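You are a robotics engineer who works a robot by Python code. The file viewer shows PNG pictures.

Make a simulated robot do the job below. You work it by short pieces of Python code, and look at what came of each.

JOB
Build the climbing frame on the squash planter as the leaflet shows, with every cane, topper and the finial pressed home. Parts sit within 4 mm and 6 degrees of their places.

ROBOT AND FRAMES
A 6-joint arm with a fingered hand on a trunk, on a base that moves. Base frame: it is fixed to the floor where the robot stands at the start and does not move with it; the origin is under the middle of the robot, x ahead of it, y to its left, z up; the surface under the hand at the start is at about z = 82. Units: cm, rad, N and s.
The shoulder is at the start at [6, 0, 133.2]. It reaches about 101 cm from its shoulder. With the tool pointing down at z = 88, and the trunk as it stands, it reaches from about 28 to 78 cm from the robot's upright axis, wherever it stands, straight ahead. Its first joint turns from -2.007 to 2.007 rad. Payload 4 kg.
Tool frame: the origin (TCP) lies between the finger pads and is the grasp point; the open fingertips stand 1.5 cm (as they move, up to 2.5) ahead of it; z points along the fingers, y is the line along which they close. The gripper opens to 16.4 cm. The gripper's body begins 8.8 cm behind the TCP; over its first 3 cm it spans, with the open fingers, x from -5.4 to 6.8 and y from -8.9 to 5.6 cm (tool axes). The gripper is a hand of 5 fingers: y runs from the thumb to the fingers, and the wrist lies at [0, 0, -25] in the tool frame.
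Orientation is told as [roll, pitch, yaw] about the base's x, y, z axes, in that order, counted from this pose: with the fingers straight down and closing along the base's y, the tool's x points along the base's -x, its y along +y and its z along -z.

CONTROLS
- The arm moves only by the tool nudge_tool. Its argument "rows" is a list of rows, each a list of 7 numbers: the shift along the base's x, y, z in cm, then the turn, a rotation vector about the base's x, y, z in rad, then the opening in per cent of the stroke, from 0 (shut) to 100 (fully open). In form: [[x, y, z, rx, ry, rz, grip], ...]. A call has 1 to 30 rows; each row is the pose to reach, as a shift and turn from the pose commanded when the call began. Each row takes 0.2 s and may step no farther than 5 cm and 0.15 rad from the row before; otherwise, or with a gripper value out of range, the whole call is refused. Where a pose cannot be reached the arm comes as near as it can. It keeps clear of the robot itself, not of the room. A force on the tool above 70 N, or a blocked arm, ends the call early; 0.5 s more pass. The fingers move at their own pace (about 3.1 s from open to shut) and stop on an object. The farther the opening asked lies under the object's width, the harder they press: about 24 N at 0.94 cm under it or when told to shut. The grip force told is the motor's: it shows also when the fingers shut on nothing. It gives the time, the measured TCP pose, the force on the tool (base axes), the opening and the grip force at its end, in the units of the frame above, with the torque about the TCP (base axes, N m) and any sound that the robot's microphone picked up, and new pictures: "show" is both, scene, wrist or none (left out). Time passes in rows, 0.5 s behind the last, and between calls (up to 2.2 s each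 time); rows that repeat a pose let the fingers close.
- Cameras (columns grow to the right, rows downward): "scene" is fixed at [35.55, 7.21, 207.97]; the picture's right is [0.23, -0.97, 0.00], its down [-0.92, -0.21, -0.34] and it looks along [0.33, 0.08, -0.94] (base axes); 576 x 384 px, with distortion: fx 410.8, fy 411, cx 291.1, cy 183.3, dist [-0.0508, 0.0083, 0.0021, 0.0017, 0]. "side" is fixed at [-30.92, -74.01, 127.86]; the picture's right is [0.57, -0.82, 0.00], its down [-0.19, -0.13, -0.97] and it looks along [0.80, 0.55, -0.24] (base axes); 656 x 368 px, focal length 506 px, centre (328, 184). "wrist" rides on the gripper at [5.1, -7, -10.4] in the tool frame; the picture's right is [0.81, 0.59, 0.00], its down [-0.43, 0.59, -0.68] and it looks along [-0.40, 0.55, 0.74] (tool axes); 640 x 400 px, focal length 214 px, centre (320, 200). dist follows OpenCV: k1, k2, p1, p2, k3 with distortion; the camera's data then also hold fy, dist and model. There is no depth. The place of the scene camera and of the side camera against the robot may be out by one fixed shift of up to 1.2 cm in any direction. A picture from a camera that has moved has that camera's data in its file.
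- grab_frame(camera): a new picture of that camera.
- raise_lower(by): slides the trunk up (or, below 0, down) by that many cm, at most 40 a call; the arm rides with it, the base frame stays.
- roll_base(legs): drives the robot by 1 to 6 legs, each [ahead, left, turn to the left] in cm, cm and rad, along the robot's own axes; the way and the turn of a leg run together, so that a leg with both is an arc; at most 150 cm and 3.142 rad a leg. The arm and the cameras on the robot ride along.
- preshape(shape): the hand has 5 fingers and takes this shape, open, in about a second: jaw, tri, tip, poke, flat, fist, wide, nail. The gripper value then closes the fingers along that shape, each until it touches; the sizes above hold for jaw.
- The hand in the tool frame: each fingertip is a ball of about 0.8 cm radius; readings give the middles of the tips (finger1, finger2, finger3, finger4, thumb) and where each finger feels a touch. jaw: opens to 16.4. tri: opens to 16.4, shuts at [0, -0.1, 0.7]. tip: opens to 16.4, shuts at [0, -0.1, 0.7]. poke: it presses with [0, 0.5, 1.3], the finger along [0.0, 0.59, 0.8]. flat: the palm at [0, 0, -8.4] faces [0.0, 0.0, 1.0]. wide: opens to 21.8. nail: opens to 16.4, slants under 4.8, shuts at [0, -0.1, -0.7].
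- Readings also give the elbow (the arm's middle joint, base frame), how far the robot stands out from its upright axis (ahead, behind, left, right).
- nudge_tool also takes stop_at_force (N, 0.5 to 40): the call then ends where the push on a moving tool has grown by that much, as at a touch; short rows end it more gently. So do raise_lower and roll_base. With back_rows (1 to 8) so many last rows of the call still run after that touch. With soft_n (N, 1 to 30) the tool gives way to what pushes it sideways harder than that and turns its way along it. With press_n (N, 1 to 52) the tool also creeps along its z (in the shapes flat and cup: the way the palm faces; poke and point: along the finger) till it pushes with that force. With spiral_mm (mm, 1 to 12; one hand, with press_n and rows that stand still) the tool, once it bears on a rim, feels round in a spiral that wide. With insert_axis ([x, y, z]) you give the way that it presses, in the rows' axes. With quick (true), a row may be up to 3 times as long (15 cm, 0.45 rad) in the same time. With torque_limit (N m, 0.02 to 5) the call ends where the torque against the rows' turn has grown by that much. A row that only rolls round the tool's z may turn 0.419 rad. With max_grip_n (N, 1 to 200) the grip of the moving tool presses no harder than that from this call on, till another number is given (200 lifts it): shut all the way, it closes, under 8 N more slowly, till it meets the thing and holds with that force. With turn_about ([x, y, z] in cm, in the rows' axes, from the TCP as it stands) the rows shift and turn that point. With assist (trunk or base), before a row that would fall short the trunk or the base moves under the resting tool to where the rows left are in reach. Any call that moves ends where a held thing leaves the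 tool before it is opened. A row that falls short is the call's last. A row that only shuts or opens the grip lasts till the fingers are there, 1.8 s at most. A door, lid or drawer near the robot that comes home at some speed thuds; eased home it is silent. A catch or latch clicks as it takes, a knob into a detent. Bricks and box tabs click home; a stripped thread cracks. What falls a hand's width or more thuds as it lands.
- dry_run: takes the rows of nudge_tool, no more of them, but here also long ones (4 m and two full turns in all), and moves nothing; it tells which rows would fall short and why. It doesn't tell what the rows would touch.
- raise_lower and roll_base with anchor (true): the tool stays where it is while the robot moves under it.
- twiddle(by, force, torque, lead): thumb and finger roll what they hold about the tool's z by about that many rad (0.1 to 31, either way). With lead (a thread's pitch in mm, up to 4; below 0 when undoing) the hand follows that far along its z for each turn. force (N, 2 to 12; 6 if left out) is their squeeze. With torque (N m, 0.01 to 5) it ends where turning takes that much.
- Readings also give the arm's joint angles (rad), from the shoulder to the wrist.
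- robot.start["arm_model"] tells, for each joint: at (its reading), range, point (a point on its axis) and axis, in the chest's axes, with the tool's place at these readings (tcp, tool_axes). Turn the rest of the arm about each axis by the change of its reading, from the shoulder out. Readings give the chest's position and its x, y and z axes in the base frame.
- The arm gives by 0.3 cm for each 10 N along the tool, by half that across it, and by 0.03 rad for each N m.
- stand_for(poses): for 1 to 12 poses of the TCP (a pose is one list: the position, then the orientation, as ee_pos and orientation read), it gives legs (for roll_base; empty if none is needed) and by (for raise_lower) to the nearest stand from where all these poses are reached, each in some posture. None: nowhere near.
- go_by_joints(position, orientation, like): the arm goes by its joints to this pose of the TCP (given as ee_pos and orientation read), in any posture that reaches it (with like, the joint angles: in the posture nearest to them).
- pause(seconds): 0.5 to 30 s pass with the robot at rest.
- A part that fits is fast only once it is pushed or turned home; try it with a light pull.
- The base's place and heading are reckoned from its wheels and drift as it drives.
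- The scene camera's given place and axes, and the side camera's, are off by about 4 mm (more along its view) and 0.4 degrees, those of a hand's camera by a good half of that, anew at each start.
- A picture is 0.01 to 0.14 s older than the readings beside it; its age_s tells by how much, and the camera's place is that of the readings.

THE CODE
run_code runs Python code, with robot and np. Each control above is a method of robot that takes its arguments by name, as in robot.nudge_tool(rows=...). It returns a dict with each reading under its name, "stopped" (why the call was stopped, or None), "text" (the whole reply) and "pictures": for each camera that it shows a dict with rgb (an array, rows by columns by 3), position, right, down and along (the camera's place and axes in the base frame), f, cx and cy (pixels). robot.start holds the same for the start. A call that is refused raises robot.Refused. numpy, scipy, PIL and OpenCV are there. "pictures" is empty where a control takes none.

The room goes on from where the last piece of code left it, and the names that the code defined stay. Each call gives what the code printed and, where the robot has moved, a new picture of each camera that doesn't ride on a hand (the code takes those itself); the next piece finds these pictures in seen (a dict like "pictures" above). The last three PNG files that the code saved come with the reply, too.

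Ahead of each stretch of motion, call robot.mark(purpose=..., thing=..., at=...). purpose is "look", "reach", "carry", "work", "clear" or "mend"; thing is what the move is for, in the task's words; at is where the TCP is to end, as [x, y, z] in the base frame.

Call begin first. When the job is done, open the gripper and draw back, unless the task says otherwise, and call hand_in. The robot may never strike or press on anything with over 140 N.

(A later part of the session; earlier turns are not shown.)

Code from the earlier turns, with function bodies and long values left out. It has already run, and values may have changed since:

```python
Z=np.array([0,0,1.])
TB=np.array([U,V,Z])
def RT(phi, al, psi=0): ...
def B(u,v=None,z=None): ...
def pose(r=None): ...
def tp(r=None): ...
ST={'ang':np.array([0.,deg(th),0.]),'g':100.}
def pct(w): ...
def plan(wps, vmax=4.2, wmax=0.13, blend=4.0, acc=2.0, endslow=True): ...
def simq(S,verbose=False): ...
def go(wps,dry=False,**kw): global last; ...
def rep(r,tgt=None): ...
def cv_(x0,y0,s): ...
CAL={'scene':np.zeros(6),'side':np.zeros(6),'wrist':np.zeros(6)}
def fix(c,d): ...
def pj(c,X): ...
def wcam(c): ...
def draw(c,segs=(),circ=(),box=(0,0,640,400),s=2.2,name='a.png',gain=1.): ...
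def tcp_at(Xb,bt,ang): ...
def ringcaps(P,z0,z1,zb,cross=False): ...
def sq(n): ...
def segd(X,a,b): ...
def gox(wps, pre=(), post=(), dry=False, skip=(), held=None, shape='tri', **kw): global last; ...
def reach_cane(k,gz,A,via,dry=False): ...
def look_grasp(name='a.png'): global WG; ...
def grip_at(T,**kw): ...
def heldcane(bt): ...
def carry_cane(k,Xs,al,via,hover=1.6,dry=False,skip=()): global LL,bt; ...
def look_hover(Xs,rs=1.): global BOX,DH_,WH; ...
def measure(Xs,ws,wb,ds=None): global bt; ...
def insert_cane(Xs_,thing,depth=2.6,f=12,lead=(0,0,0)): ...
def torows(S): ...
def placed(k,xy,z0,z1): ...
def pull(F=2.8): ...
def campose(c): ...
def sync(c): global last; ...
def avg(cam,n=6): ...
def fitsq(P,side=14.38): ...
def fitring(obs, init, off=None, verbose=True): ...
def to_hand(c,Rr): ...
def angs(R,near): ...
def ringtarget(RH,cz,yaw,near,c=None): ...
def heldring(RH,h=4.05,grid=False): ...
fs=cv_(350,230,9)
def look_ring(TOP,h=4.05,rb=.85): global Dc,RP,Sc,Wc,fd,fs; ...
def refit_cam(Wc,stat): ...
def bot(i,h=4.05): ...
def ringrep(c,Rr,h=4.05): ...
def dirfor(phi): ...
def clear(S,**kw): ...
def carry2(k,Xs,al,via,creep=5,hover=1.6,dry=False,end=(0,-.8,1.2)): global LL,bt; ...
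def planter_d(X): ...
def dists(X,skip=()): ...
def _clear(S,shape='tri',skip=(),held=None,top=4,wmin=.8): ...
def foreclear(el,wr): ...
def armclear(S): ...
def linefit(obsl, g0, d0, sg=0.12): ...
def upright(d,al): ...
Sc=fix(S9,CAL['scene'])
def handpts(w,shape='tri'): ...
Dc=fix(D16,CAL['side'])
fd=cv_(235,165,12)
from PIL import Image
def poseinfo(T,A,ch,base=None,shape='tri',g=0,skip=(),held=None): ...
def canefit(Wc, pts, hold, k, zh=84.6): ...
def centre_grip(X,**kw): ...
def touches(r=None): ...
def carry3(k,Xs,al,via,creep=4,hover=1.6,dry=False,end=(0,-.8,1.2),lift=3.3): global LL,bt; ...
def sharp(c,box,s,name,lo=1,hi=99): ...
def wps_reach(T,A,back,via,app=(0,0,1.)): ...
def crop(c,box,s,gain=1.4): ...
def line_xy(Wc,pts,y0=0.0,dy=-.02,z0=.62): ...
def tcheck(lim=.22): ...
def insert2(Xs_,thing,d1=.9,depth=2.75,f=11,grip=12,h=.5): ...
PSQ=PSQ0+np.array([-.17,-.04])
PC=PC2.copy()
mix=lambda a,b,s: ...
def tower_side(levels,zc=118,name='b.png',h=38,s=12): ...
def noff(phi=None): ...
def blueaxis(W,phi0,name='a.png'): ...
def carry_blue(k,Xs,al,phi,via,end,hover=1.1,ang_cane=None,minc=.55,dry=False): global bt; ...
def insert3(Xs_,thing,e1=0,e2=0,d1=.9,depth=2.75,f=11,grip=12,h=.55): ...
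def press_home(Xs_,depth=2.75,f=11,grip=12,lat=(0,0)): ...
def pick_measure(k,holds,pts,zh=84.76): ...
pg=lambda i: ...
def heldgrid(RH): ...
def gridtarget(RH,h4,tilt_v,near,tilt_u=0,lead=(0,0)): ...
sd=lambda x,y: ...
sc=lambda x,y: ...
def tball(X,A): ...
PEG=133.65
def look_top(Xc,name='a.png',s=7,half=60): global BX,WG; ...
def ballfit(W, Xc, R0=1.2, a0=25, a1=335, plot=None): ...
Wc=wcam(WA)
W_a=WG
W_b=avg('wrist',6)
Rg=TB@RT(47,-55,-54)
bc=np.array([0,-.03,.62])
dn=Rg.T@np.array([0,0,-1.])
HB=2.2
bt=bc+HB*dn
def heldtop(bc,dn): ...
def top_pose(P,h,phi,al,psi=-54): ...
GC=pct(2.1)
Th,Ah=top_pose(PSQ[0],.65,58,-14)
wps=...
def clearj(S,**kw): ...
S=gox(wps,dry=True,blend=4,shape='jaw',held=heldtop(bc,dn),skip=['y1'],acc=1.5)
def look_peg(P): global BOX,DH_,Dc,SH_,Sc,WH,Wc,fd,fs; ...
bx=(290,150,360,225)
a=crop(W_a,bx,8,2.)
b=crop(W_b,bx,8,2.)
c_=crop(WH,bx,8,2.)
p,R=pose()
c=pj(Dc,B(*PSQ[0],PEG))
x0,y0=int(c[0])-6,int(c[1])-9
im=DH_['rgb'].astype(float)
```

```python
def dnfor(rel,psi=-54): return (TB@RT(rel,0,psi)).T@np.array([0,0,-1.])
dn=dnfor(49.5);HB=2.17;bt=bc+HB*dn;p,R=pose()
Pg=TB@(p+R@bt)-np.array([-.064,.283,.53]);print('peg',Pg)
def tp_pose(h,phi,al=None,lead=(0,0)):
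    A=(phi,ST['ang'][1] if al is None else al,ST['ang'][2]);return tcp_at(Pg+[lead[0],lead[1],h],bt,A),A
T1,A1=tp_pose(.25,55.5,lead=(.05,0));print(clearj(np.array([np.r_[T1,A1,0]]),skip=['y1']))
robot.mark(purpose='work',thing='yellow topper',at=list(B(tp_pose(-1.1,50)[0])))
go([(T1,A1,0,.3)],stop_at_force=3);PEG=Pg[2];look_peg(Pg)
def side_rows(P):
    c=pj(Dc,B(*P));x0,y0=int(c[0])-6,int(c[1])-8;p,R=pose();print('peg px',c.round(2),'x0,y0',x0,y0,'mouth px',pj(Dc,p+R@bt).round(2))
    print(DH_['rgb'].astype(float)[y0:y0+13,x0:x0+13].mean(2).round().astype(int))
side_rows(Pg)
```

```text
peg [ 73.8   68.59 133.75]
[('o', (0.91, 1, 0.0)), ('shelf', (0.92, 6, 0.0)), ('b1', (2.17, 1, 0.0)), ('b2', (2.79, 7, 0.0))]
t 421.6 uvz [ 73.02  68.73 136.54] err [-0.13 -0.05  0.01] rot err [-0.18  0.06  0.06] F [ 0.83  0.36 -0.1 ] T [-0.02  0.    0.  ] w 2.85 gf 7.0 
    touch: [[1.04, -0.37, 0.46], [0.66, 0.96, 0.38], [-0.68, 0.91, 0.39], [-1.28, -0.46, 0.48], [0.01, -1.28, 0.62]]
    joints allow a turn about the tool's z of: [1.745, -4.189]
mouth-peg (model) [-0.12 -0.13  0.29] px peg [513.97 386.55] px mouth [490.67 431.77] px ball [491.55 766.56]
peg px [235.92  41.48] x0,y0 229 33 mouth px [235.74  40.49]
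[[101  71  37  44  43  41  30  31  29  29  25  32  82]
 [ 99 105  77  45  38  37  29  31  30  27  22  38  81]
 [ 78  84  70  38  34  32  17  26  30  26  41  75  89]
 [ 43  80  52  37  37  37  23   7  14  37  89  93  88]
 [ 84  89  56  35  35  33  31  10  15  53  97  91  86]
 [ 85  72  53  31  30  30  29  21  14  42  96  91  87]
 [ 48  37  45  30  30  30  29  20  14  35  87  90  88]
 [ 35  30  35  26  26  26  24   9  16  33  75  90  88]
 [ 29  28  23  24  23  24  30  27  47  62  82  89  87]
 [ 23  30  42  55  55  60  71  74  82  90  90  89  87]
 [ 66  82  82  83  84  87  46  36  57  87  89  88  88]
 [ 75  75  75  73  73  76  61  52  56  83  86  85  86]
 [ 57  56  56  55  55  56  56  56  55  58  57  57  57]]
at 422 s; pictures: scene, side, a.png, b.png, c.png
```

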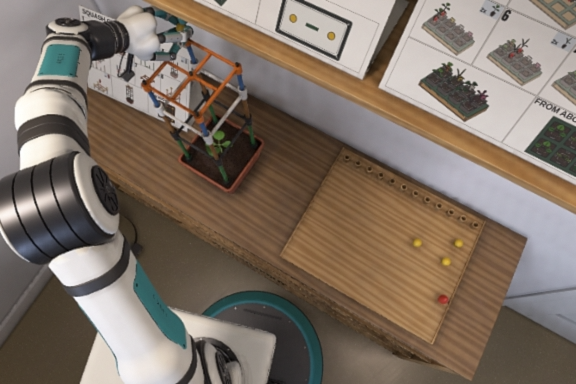

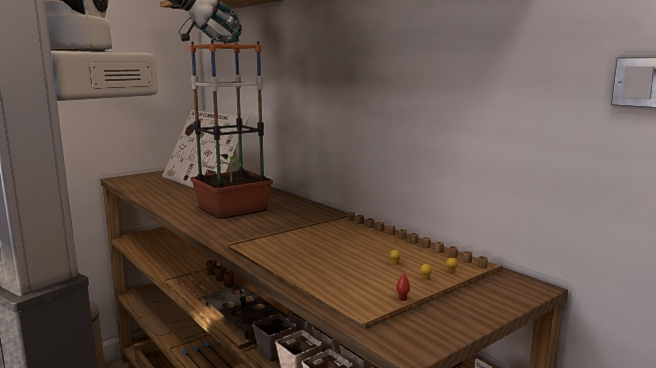

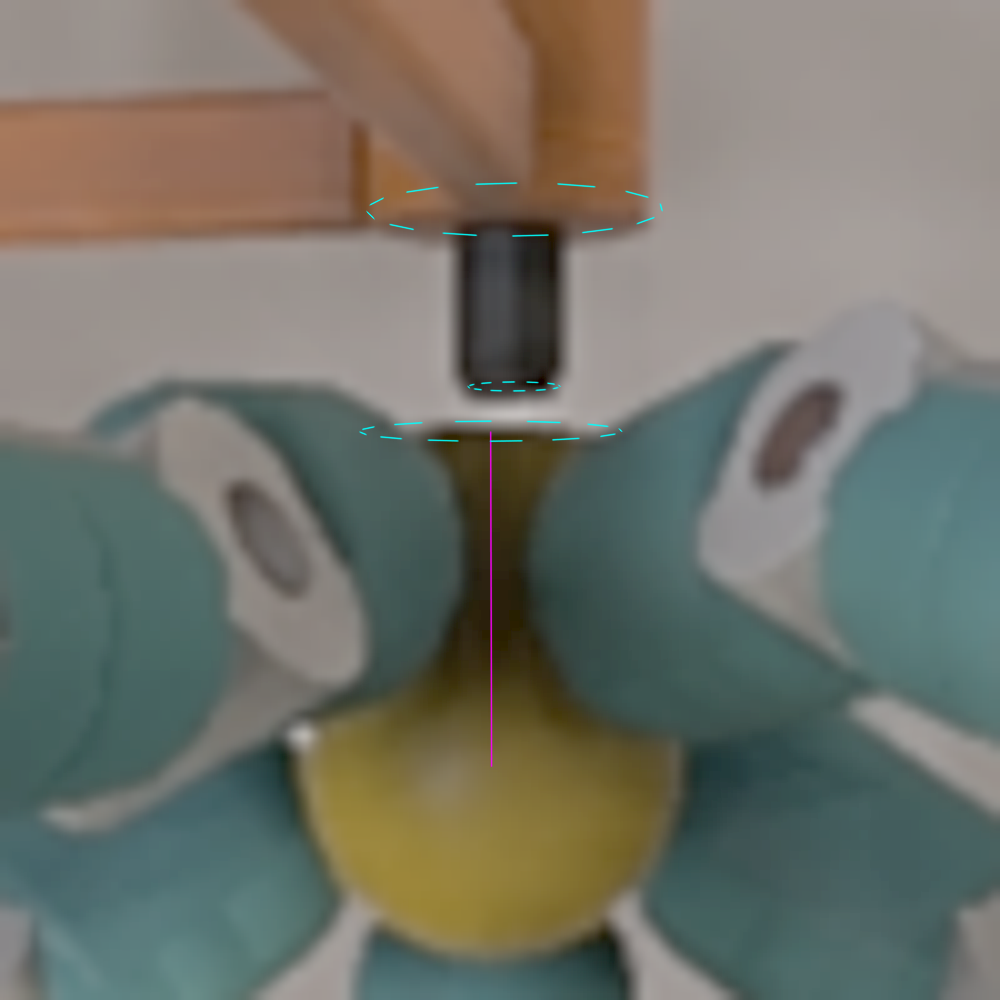

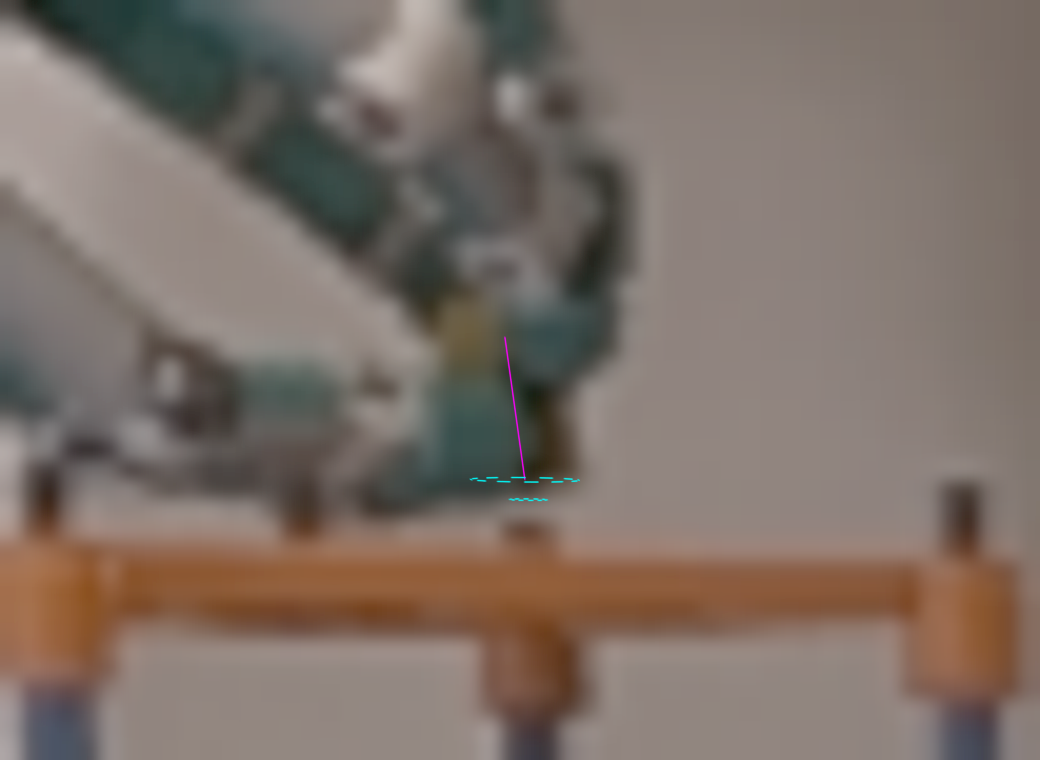

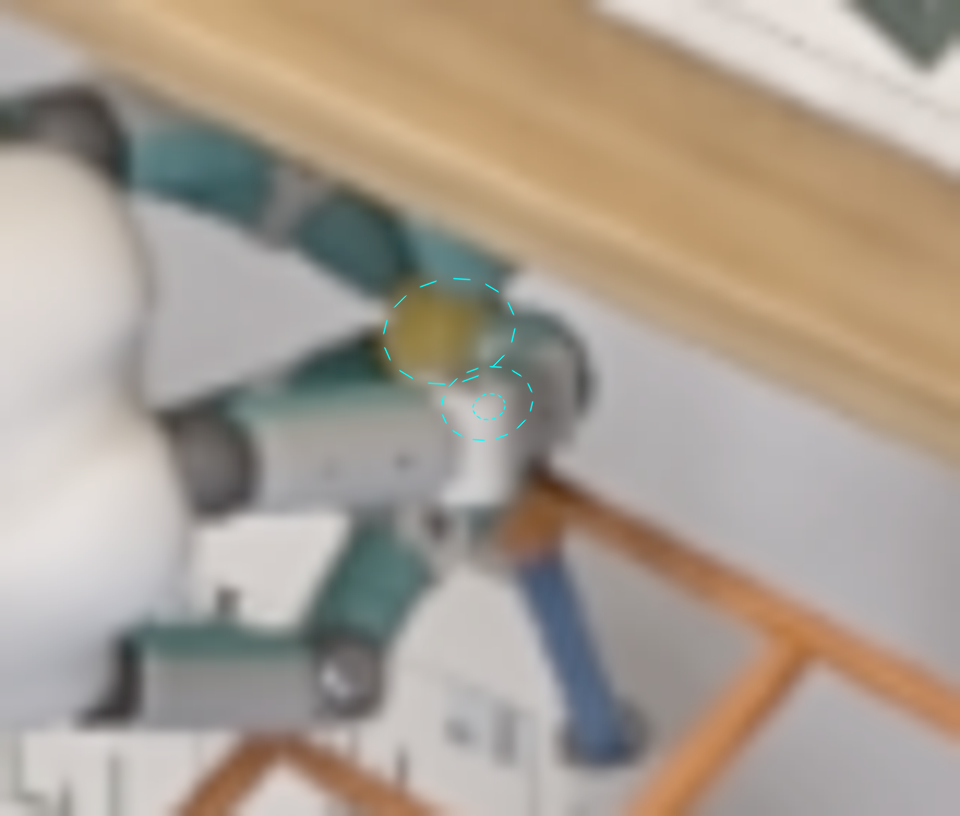

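```python
Pg=Pg+[-.07,-.02,0]
T1,A1=tp_pose(.12,55);T2,A2=tp_pose(-.3,53);T3,A3=tp_pose(-.75,51)
S=plan([(T1,A1,0,.2),(T2,A2,0,.25),(T3,A3,0,.25)],blend=.1);print(clearj(S,skip=['y1']))
r=gox([(T1,A1,0,.2),(T2,A2,0,.25),(T3,A3,0,.25)],blend=.1,shape='jaw',skip=['y1'],stop_at_force=4);look_peg(Pg)
```

```text
[('o', (0.3, 1, 10.0)), ('shelf', (0.94, 6, 3.0)), ('b1', (1.34, 1, 10.0)), ('b2', (2.78, 7, 0.0)), ('forearm-shelf', (10.02, 0, 0))]
rows 11 maxdq 0.01 lim [1.34 0.9  1.06 1.7  0.45 1.81] j6 [0.94 0.96] clear [('o', (0.18, 1, 10.0)), ('shelf', (0.94, 6, 3.0)), ('b1', (1.5, 1, 10.0)), ('b2', (2.78, 7, 0.0)), ('forearm-shelf', (10.02, 0, 0))]
t 423.4 uvz [ 73.14  68.74 136.35] err [-0.08  0.03  0.77] rot err [0.47 0.98 0.01] F [0.43 0.65 1.7 ] T [-0.02 -0.01  0.01] w 2.88 gf 6.6 STOP:stopped in row 6: the force on the tool changed by as much as was asked; the commanded pose now lies on the row's line, as far along as the tool got
    touch: [[1.09, -0.47, 0.59], [0.72, 1.07, 0.39], [-0.71, 0.93, 0.37], [-1.2, -0.32, 0.44], [-0.04, -1.23, 0.52]]
    joints allow a turn about the tool's z of: [1.745, -4.014]
    stopped in row 6: the force on the tool changed by as much as was asked; the commanded pose now lies on the row's line, as far along as the tool got
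mouth-peg (model) [0.02 0.03 0.05] px peg [505.39 403.2 ] px mouth [510.67 411.77] px ball [511.55 746.56]
at 423 s; pictures: scene, side, a.png, b.png, c.png
```

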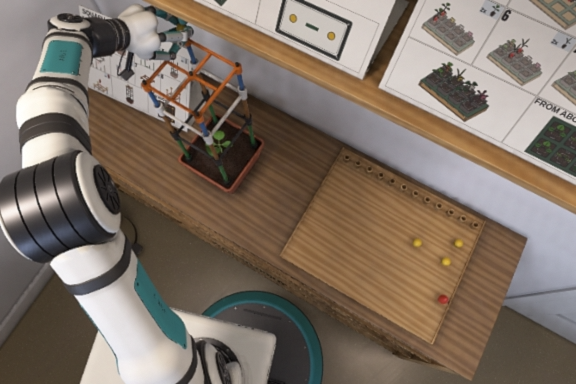

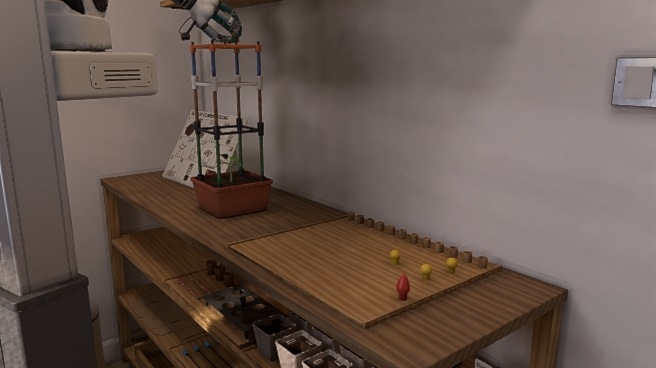

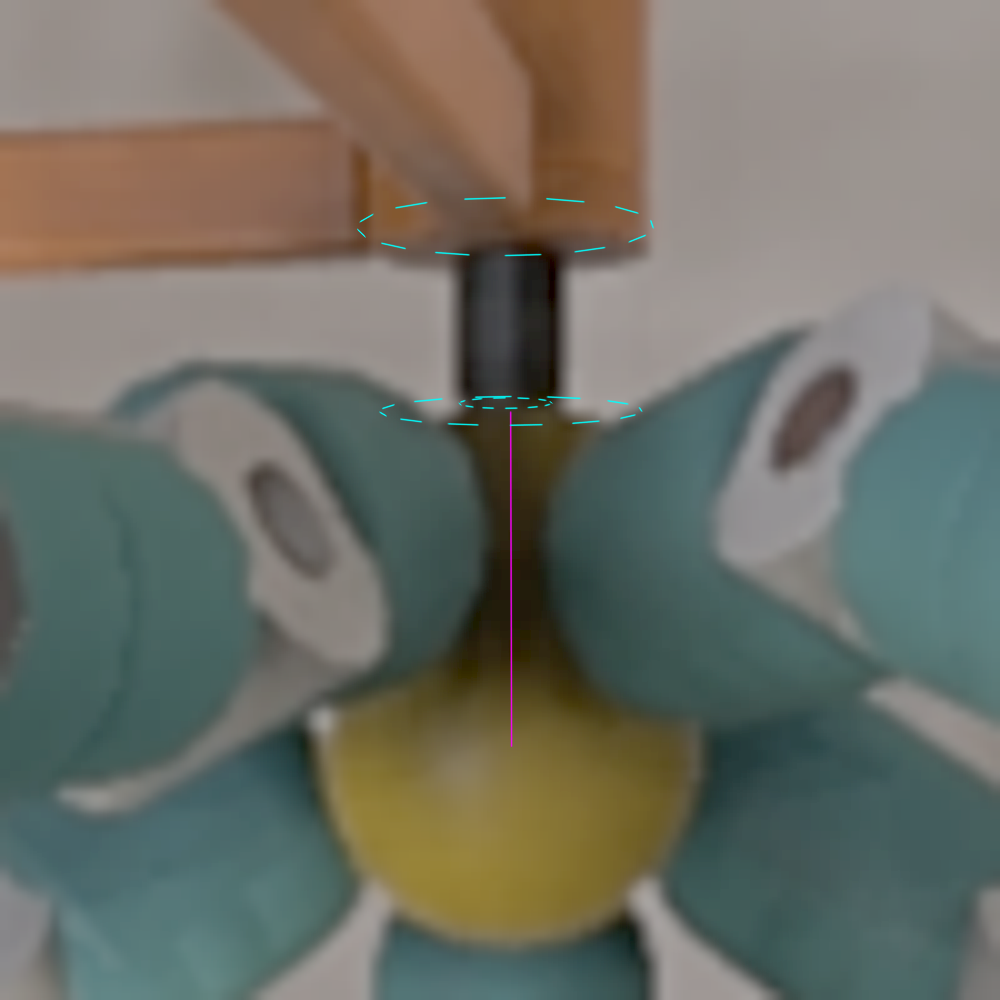

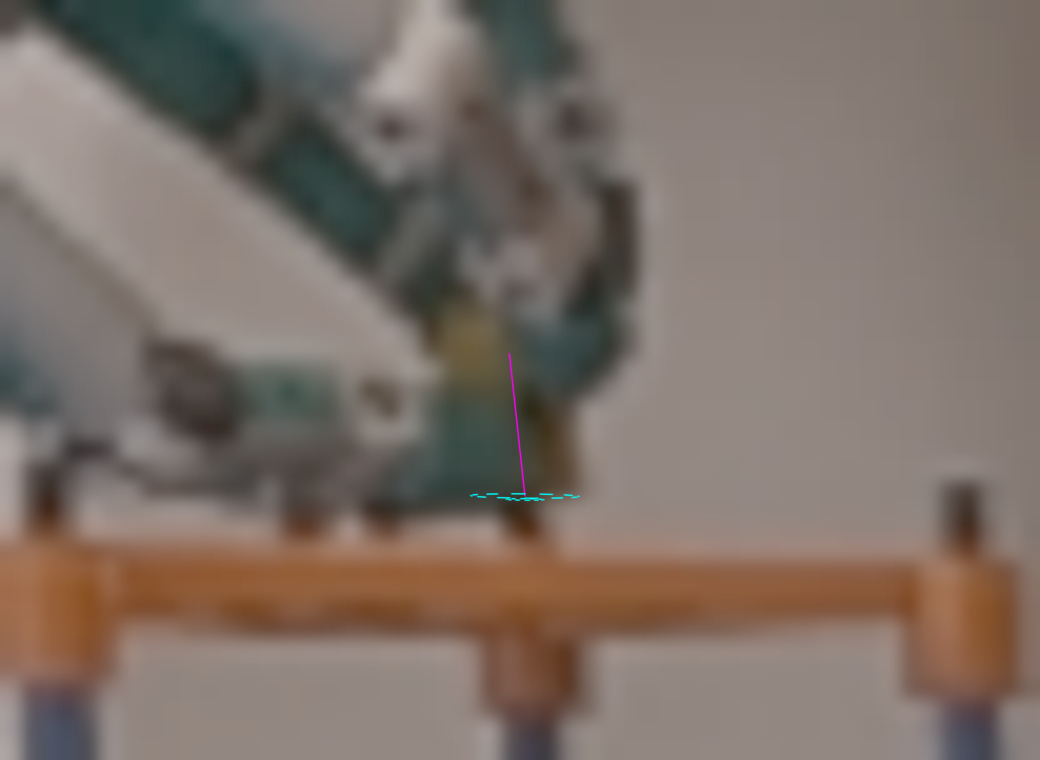

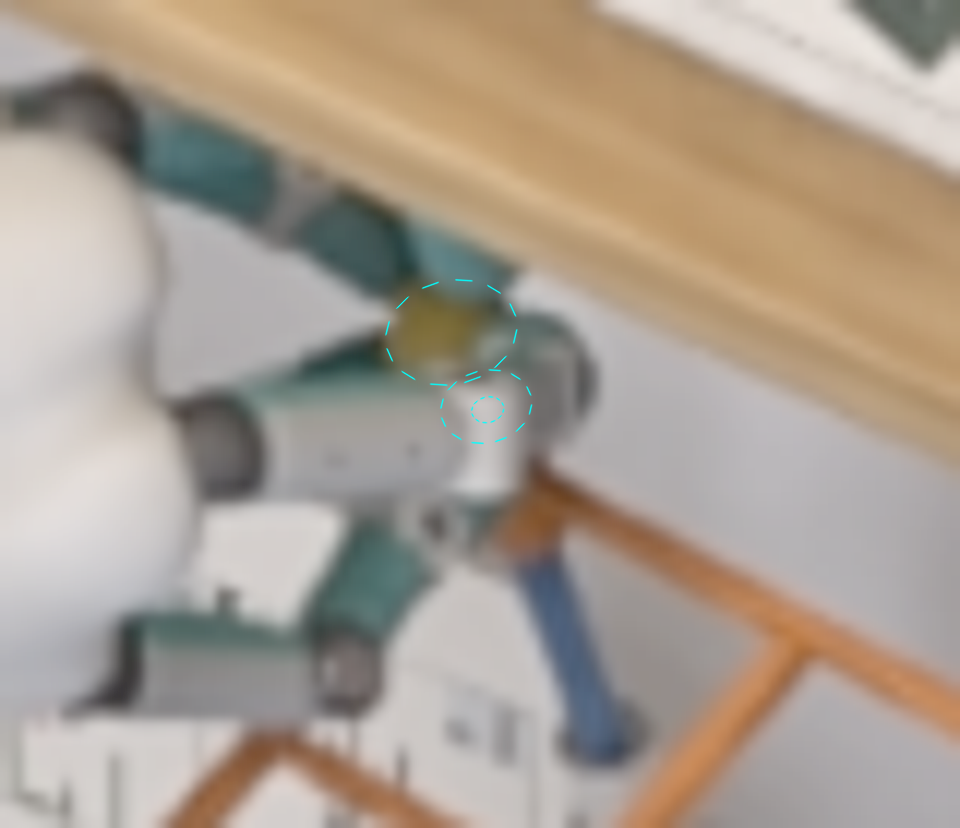

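```python
DH_=avg('side',30);side_rows(Pg)
last=robot.pause(seconds=.8);rep(last)
print(TB@np.array(eval([l for l in last['text'].split('\n') if l.startswith('mean force')][0].split(':')[1])))
sharp(WH,(BOX[0]+30,BOX[1]+25,BOX[0]+72,BOX[1]+60),25,'a.png',0,75)
```

```text
peg px [235.75  41.47] x0,y0 229 33 mouth px [235.75  41.3 ]
[[101  68  24  38  46  48  33  37  43  30  26  22  50]
 [100  91  43  42  42  42  34  28  29  26  23  20  53]
 [ 88 102  82  45  39  39  34  30  29  24  19  38  87]
 [ 49  70  55  32  31  32  27  17  26  23  40  76  95]
 [ 42  73  45  27  30  30  25  11  20  38  90  95  93]
 [ 84  82  48  29  29  30  26  18  17  44  97  93  90]
 [ 54  42  39  28  28  28  27  23  22  41  89  93  90]
 [ 33  35  34  27  26  26  27  27  24  36  78  93  90]
 [ 27  33  24  21  21  22  22  20  30  42  75  91  89]
 [ 15  24  27  32  34  35  12  22  62  86  92  92  89]
 [ 36  64  79  92  95  96  39  23  60  94  93  91  90]
 [ 74  82  81  82  83  88  74  57  60  88  88  89  89]
 [ 58  58  59  58  58  61  62  60  58  60  59  58  58]]
t 424.2 uvz [ 73.14  68.74 136.35]  rot err [0.47 0.98 0.01] F [-0.13 -0.25  2.5 ] T [-0.   -0.03  0.  ] w 2.88 gf 7.0 
    mean force: [0.29, 0.04, 2.04]
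    touch: [[1.13, -0.37, 0.62], [0.68, 1.02, 0.37], [-0.72, 0.89, 0.41], [-1.12, -0.33, 0.48], [0.03, -1.18, 0.51]]
[0.27 0.12 2.04]
at 424 s; pictures: scene, side, a.png
```

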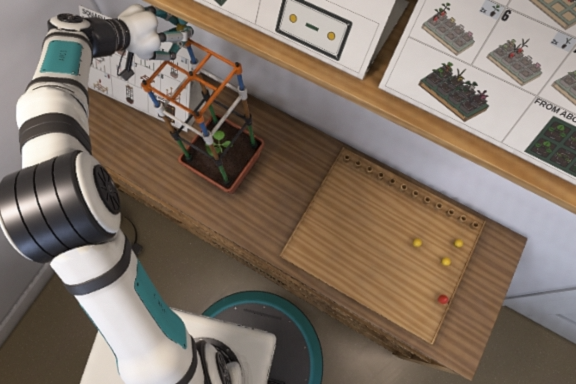

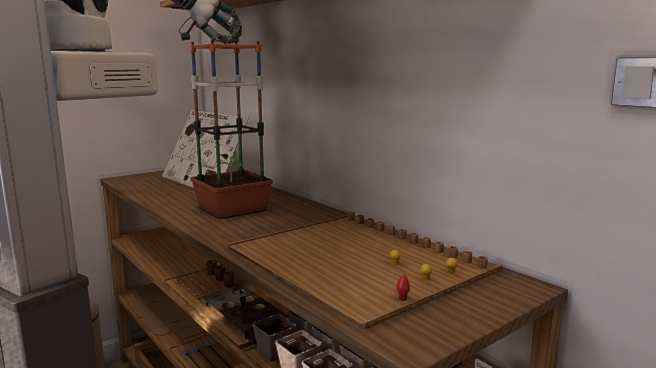

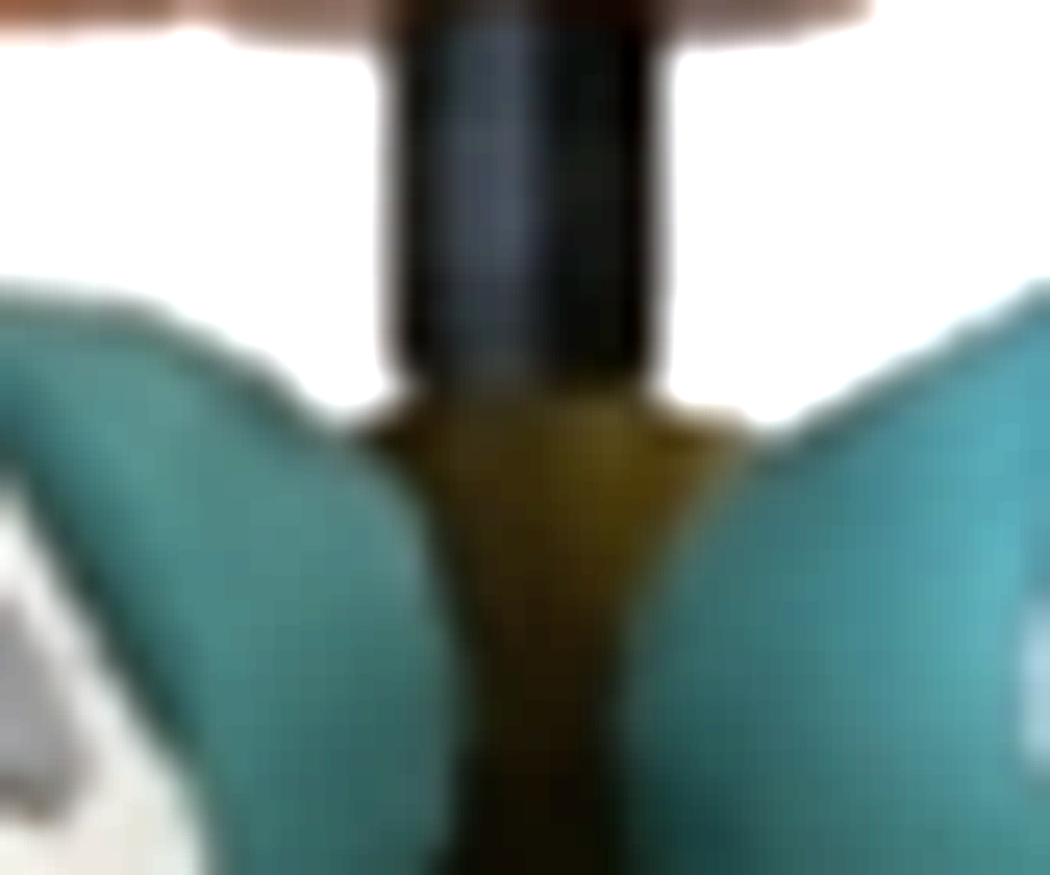

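```python
p,R=pose();m=TB@(p+R@bt);print(ST['ang'],angs(R,ST['ang']))
Pg=np.r_[m[:2]+[.0,-.09],Pg[2]]
T1,A1=tp_pose(.08,53.3);T2,A2=tp_pose(-.35,52);T3,A3=tp_pose(-.75,51)
r=gox([(T1,A1,0,.15),(T2,A2,0,.2),(T3,A3,0,.25)],blend=.05,shape='jaw',skip=['y1'],stop_at_force=6);look_peg(Pg)
```

```text
[ 54.79 -14.   -54.  ] (np.float64(53.70670846053244), np.float64(-14.056506752595517), np.float64(-53.8876109590393))
rows 12 maxdq 0.02 lim [1.34 0.9  1.08 1.73 0.46 1.83] j6 [0.94 0.96] clear [('o', (0.13, 1, 11.0)), ('shelf', (0.65, 6, 5.0)), ('b1', (1.48, 1, 11.0)), ('b2', (2.81, 7, 0.0)), ('forearm-shelf', (9.98, 0, 0))]
t 427.0 uvz [ 73.11  68.72 136.3 ] err [-0.15  0.1   0.72] rot err [1.66 2.54 0.09] F [-0.13 -0.25  3.4 ] T [ 0.    0.   -0.02] w 2.8 gf 6.6 STOP:stopped in row 12: the force on the tool changed by as much as was asked; the commanded pose now lies on the row's line, as far along as the tool got
    touch: [[1.11, -0.57, 0.62], [0.77, 0.86, 0.45], [-0.71, 0.88, 0.29], [-1.2, -0.47, 0.46], [0.01, -1.28, 0.54]]
    joints allow a turn about the tool's z of: [1.92, -4.014]
    stopped in row 12: the force on the tool changed by as much as was asked; the commanded pose now lies on the row's line, as far along as the tool got
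mouth-peg (model) [-0.09  0.09 -0.05] px peg [499.77 411.47] px mouth [510.67 401.77] px ball [511.55 736.56]
at 427 s; pictures: scene, side, a.png, b.png, c.png
```

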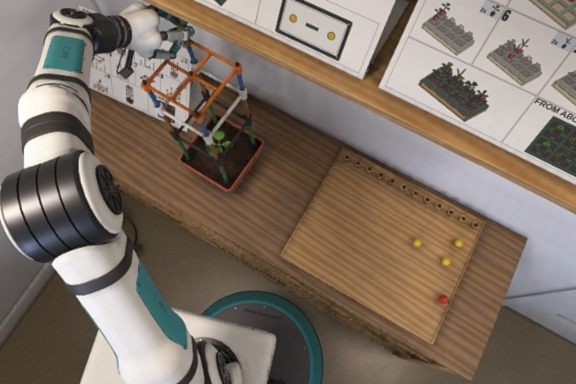

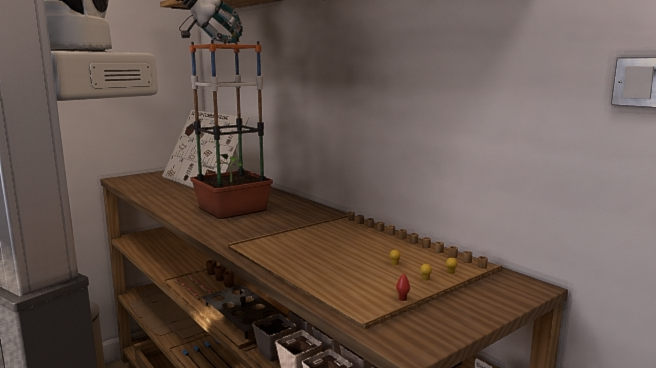

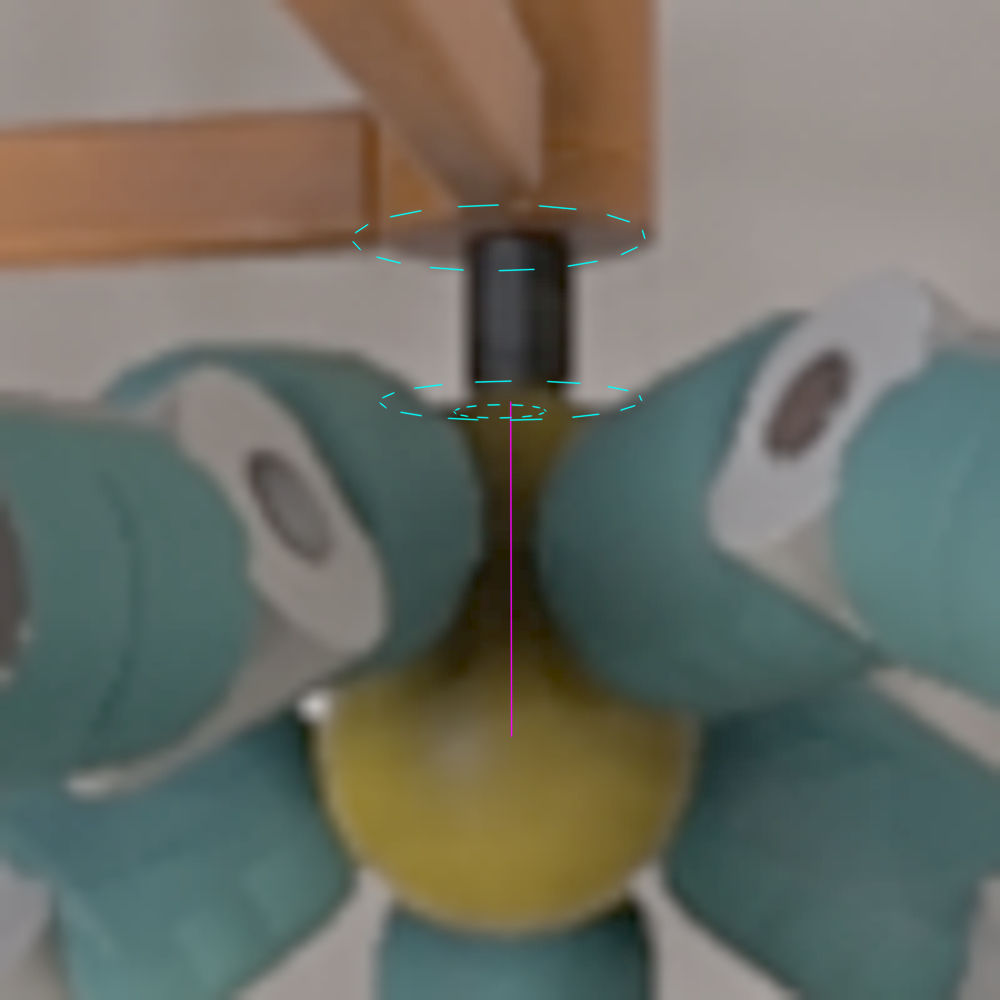

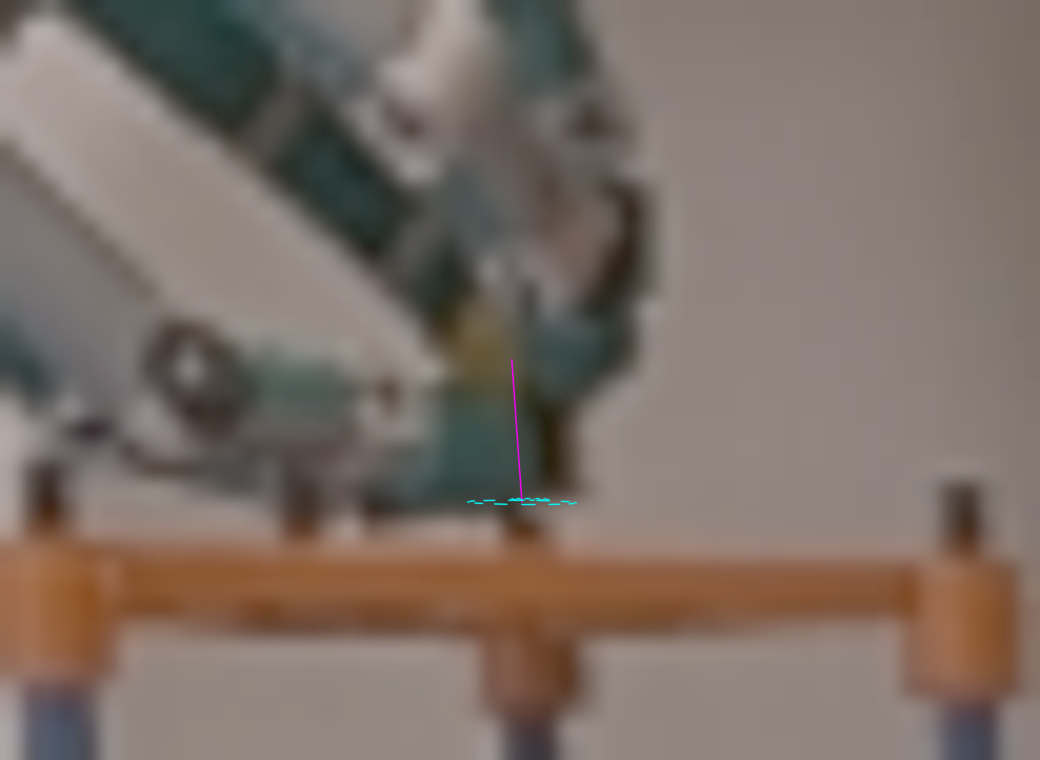

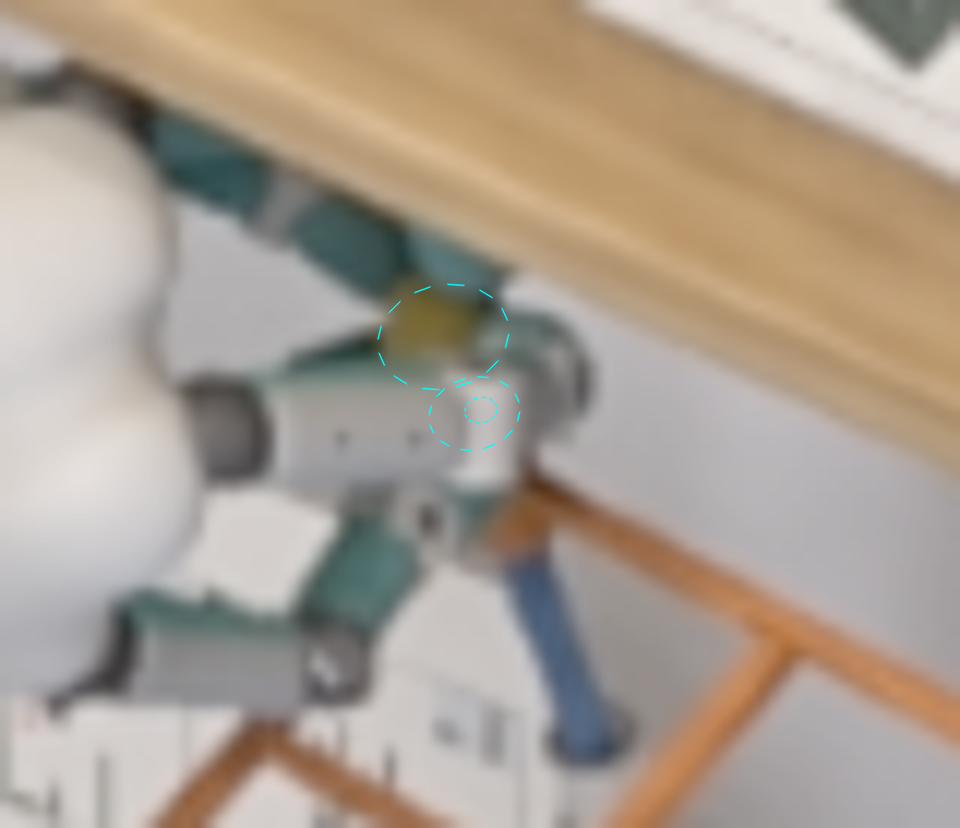

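```python
draw(Wc,circ=[(B(*q,Pg[2]),.3) for q in list(PSQ)+[PC]],name='a.png',gain=1.5)
DH_=avg('side',30);side_rows(Pg)
for q in list(PSQ)+[PC]: print(pj(Wc,B(*q,Pg[2])))
```

```text
peg px [235.99  41.47] x0,y0 229 33 mouth px [235.6   41.62]
[[100  83  29  20  42  47  41  33  38  39  30  19  31]
 [ 97 102  60  36  38  38  39  29  28  28  24  16  29]
 [ 76  94 102  53  36  36  38  28  29  26  20  25  51]
 [ 35  71  56  30  28  31  30  16  24  22  30  66  94]
 [ 57  74  58  32  30  33  31  13   9  24  68  95  93]
 [ 80  82  60  34  29  31  29  19   7  34  88  93  89]
 [ 49  44  45  31  29  29  29  23   8  31  81  93  90]
 [ 42  42  40  28  28  28  29  23   8  31  81  94  91]
 [ 29  35  27  22  23  24  24  25  23  34  69  93  91]
 [ 20  28  33  37  33  34  18  46  68  82  87  92  91]
 [ 63  78  91  99  90  91  33  24  62  96  94  90  90]
 [ 78  79  79  81  81  82  56  52  59  85  85  87  87]
 [ 56  56  55  55  55  57  56  56  55  57  56  57  57]]
[325.51 152.31]
[144.03 158.86]
[-1029.04    28.28]
[2856.89 2236.77]
[109.69 132.55]
at 427 s; pictures: a.png
```

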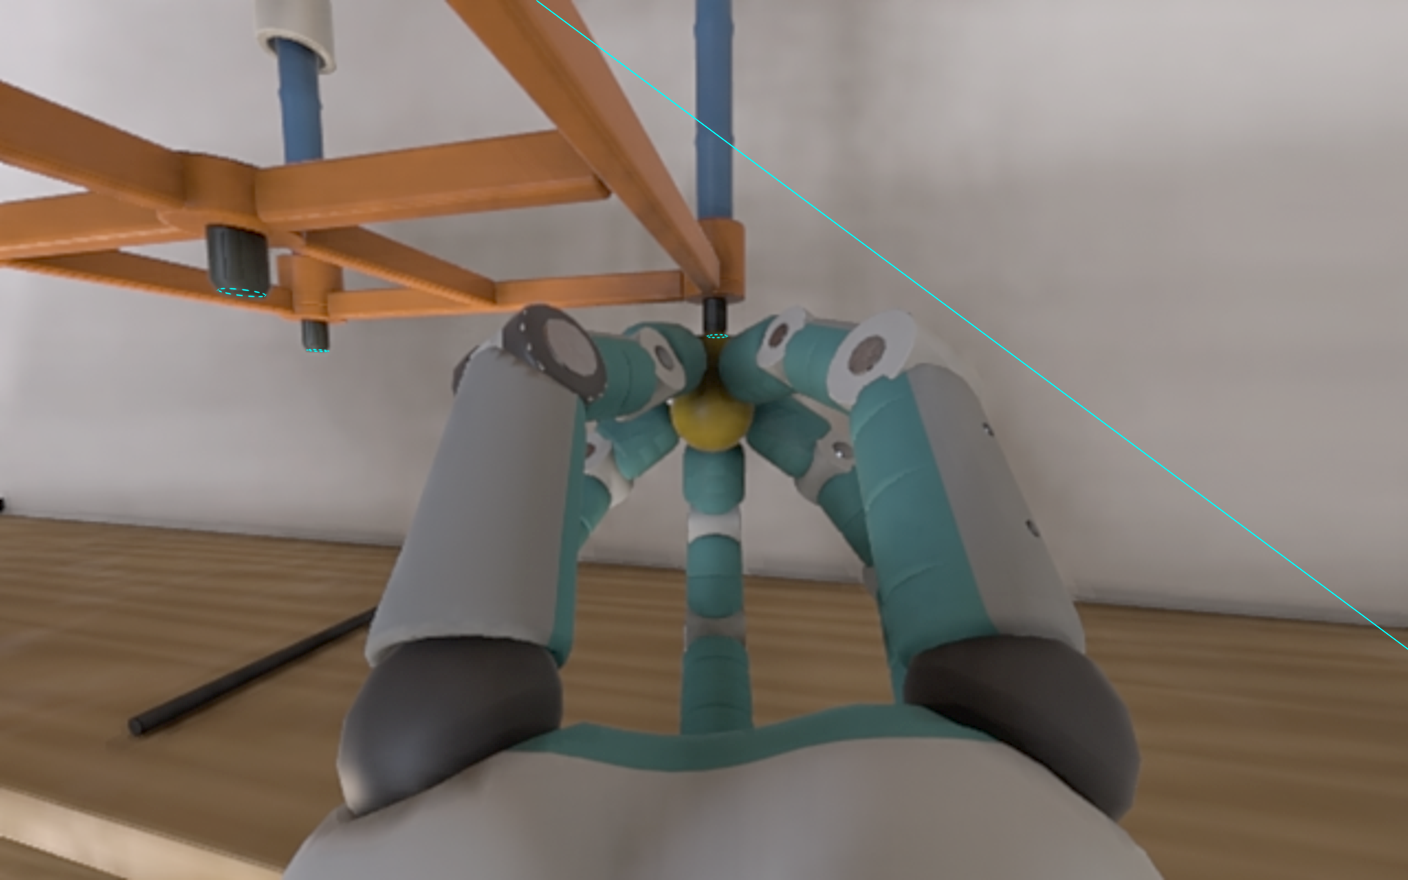

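```python
robot.mark(purpose='work',thing='yellow topper',at=list(B(tp()+[0,0,-1.05])))
last=robot.nudge_tool(rows=[[0,0,0,0,0,0,0]]*3,press_n=10,spiral_mm=3,insert_axis=[0,0,-1],max_grip_n=11);print(last['text'])
ST['ang']=np.array(angs(pose()[1],ST['ang']));print(tp(),ST['ang']);look_peg(np.r_[PSQ[0],Pg[2]])
```

```text
t: 439.1
ee_pos: [89.65, 44.79, 135.29]
orientation: [0.804, -0.472, -1.683]
contact_force: [0.0, -0.7, 4.0]
mean force: [0.16, -0.22, 4.88]
ft_torque: [-0.01, 0.03, 0.0]
grip_width: 2.84
gripper_force: 10.9
shape: jaw
fingertips: [[1.57, -0.5, 0.4], [0.95, 1.43, 0.38], [-0.93, 1.43, 0.4], [-1.64, -0.47, 0.45], [0.05, -1.84, 0.33]]
touch: [[1.16, -0.4, 0.65], [0.71, 0.94, 0.4], [-0.7, 1.04, 0.37], [-1.17, -0.33, 0.31], [0.02, -1.22, 0.5]]
joint angles: [-0.604, 0.588, 0.0, 1.492, -1.087, 0.93, 1.148]
elbow: [41.97, 33.06, 167.22]
joints allow a turn about the tool's z of: [1.745, -4.014]
the tool went since the first touch: [-0.22, 0.21, -1.08]
trunk travel left (down, up): [-92.8, 6.2]
robot x, y, heading: [17.06, 20.14, 0.001]
stands out: [75.7, 34.5, 40.0, 30.8]
chest position: [17.26, 20.61, 140.01]
chest axes: [[1.0, -0.0014, -0.0013], [0.0014, 1.0, -0.0019], [0.0013, 0.0019, 1.0]]
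stopped in row 3: it sank and bears again, or is held from two sides; the commanded pose is now the measured one
[ 72.93  68.74 135.29] [ 51.83 -13.33 -54.67]
mouth-peg (model) [-0.23 -0.05 -1.1 ] px peg [517.07 493.87] px mouth [500.67 321.77] px ball [501.55 656.56]
at 439 s; pictures: scene, side, a.png, b.png, c.png
```

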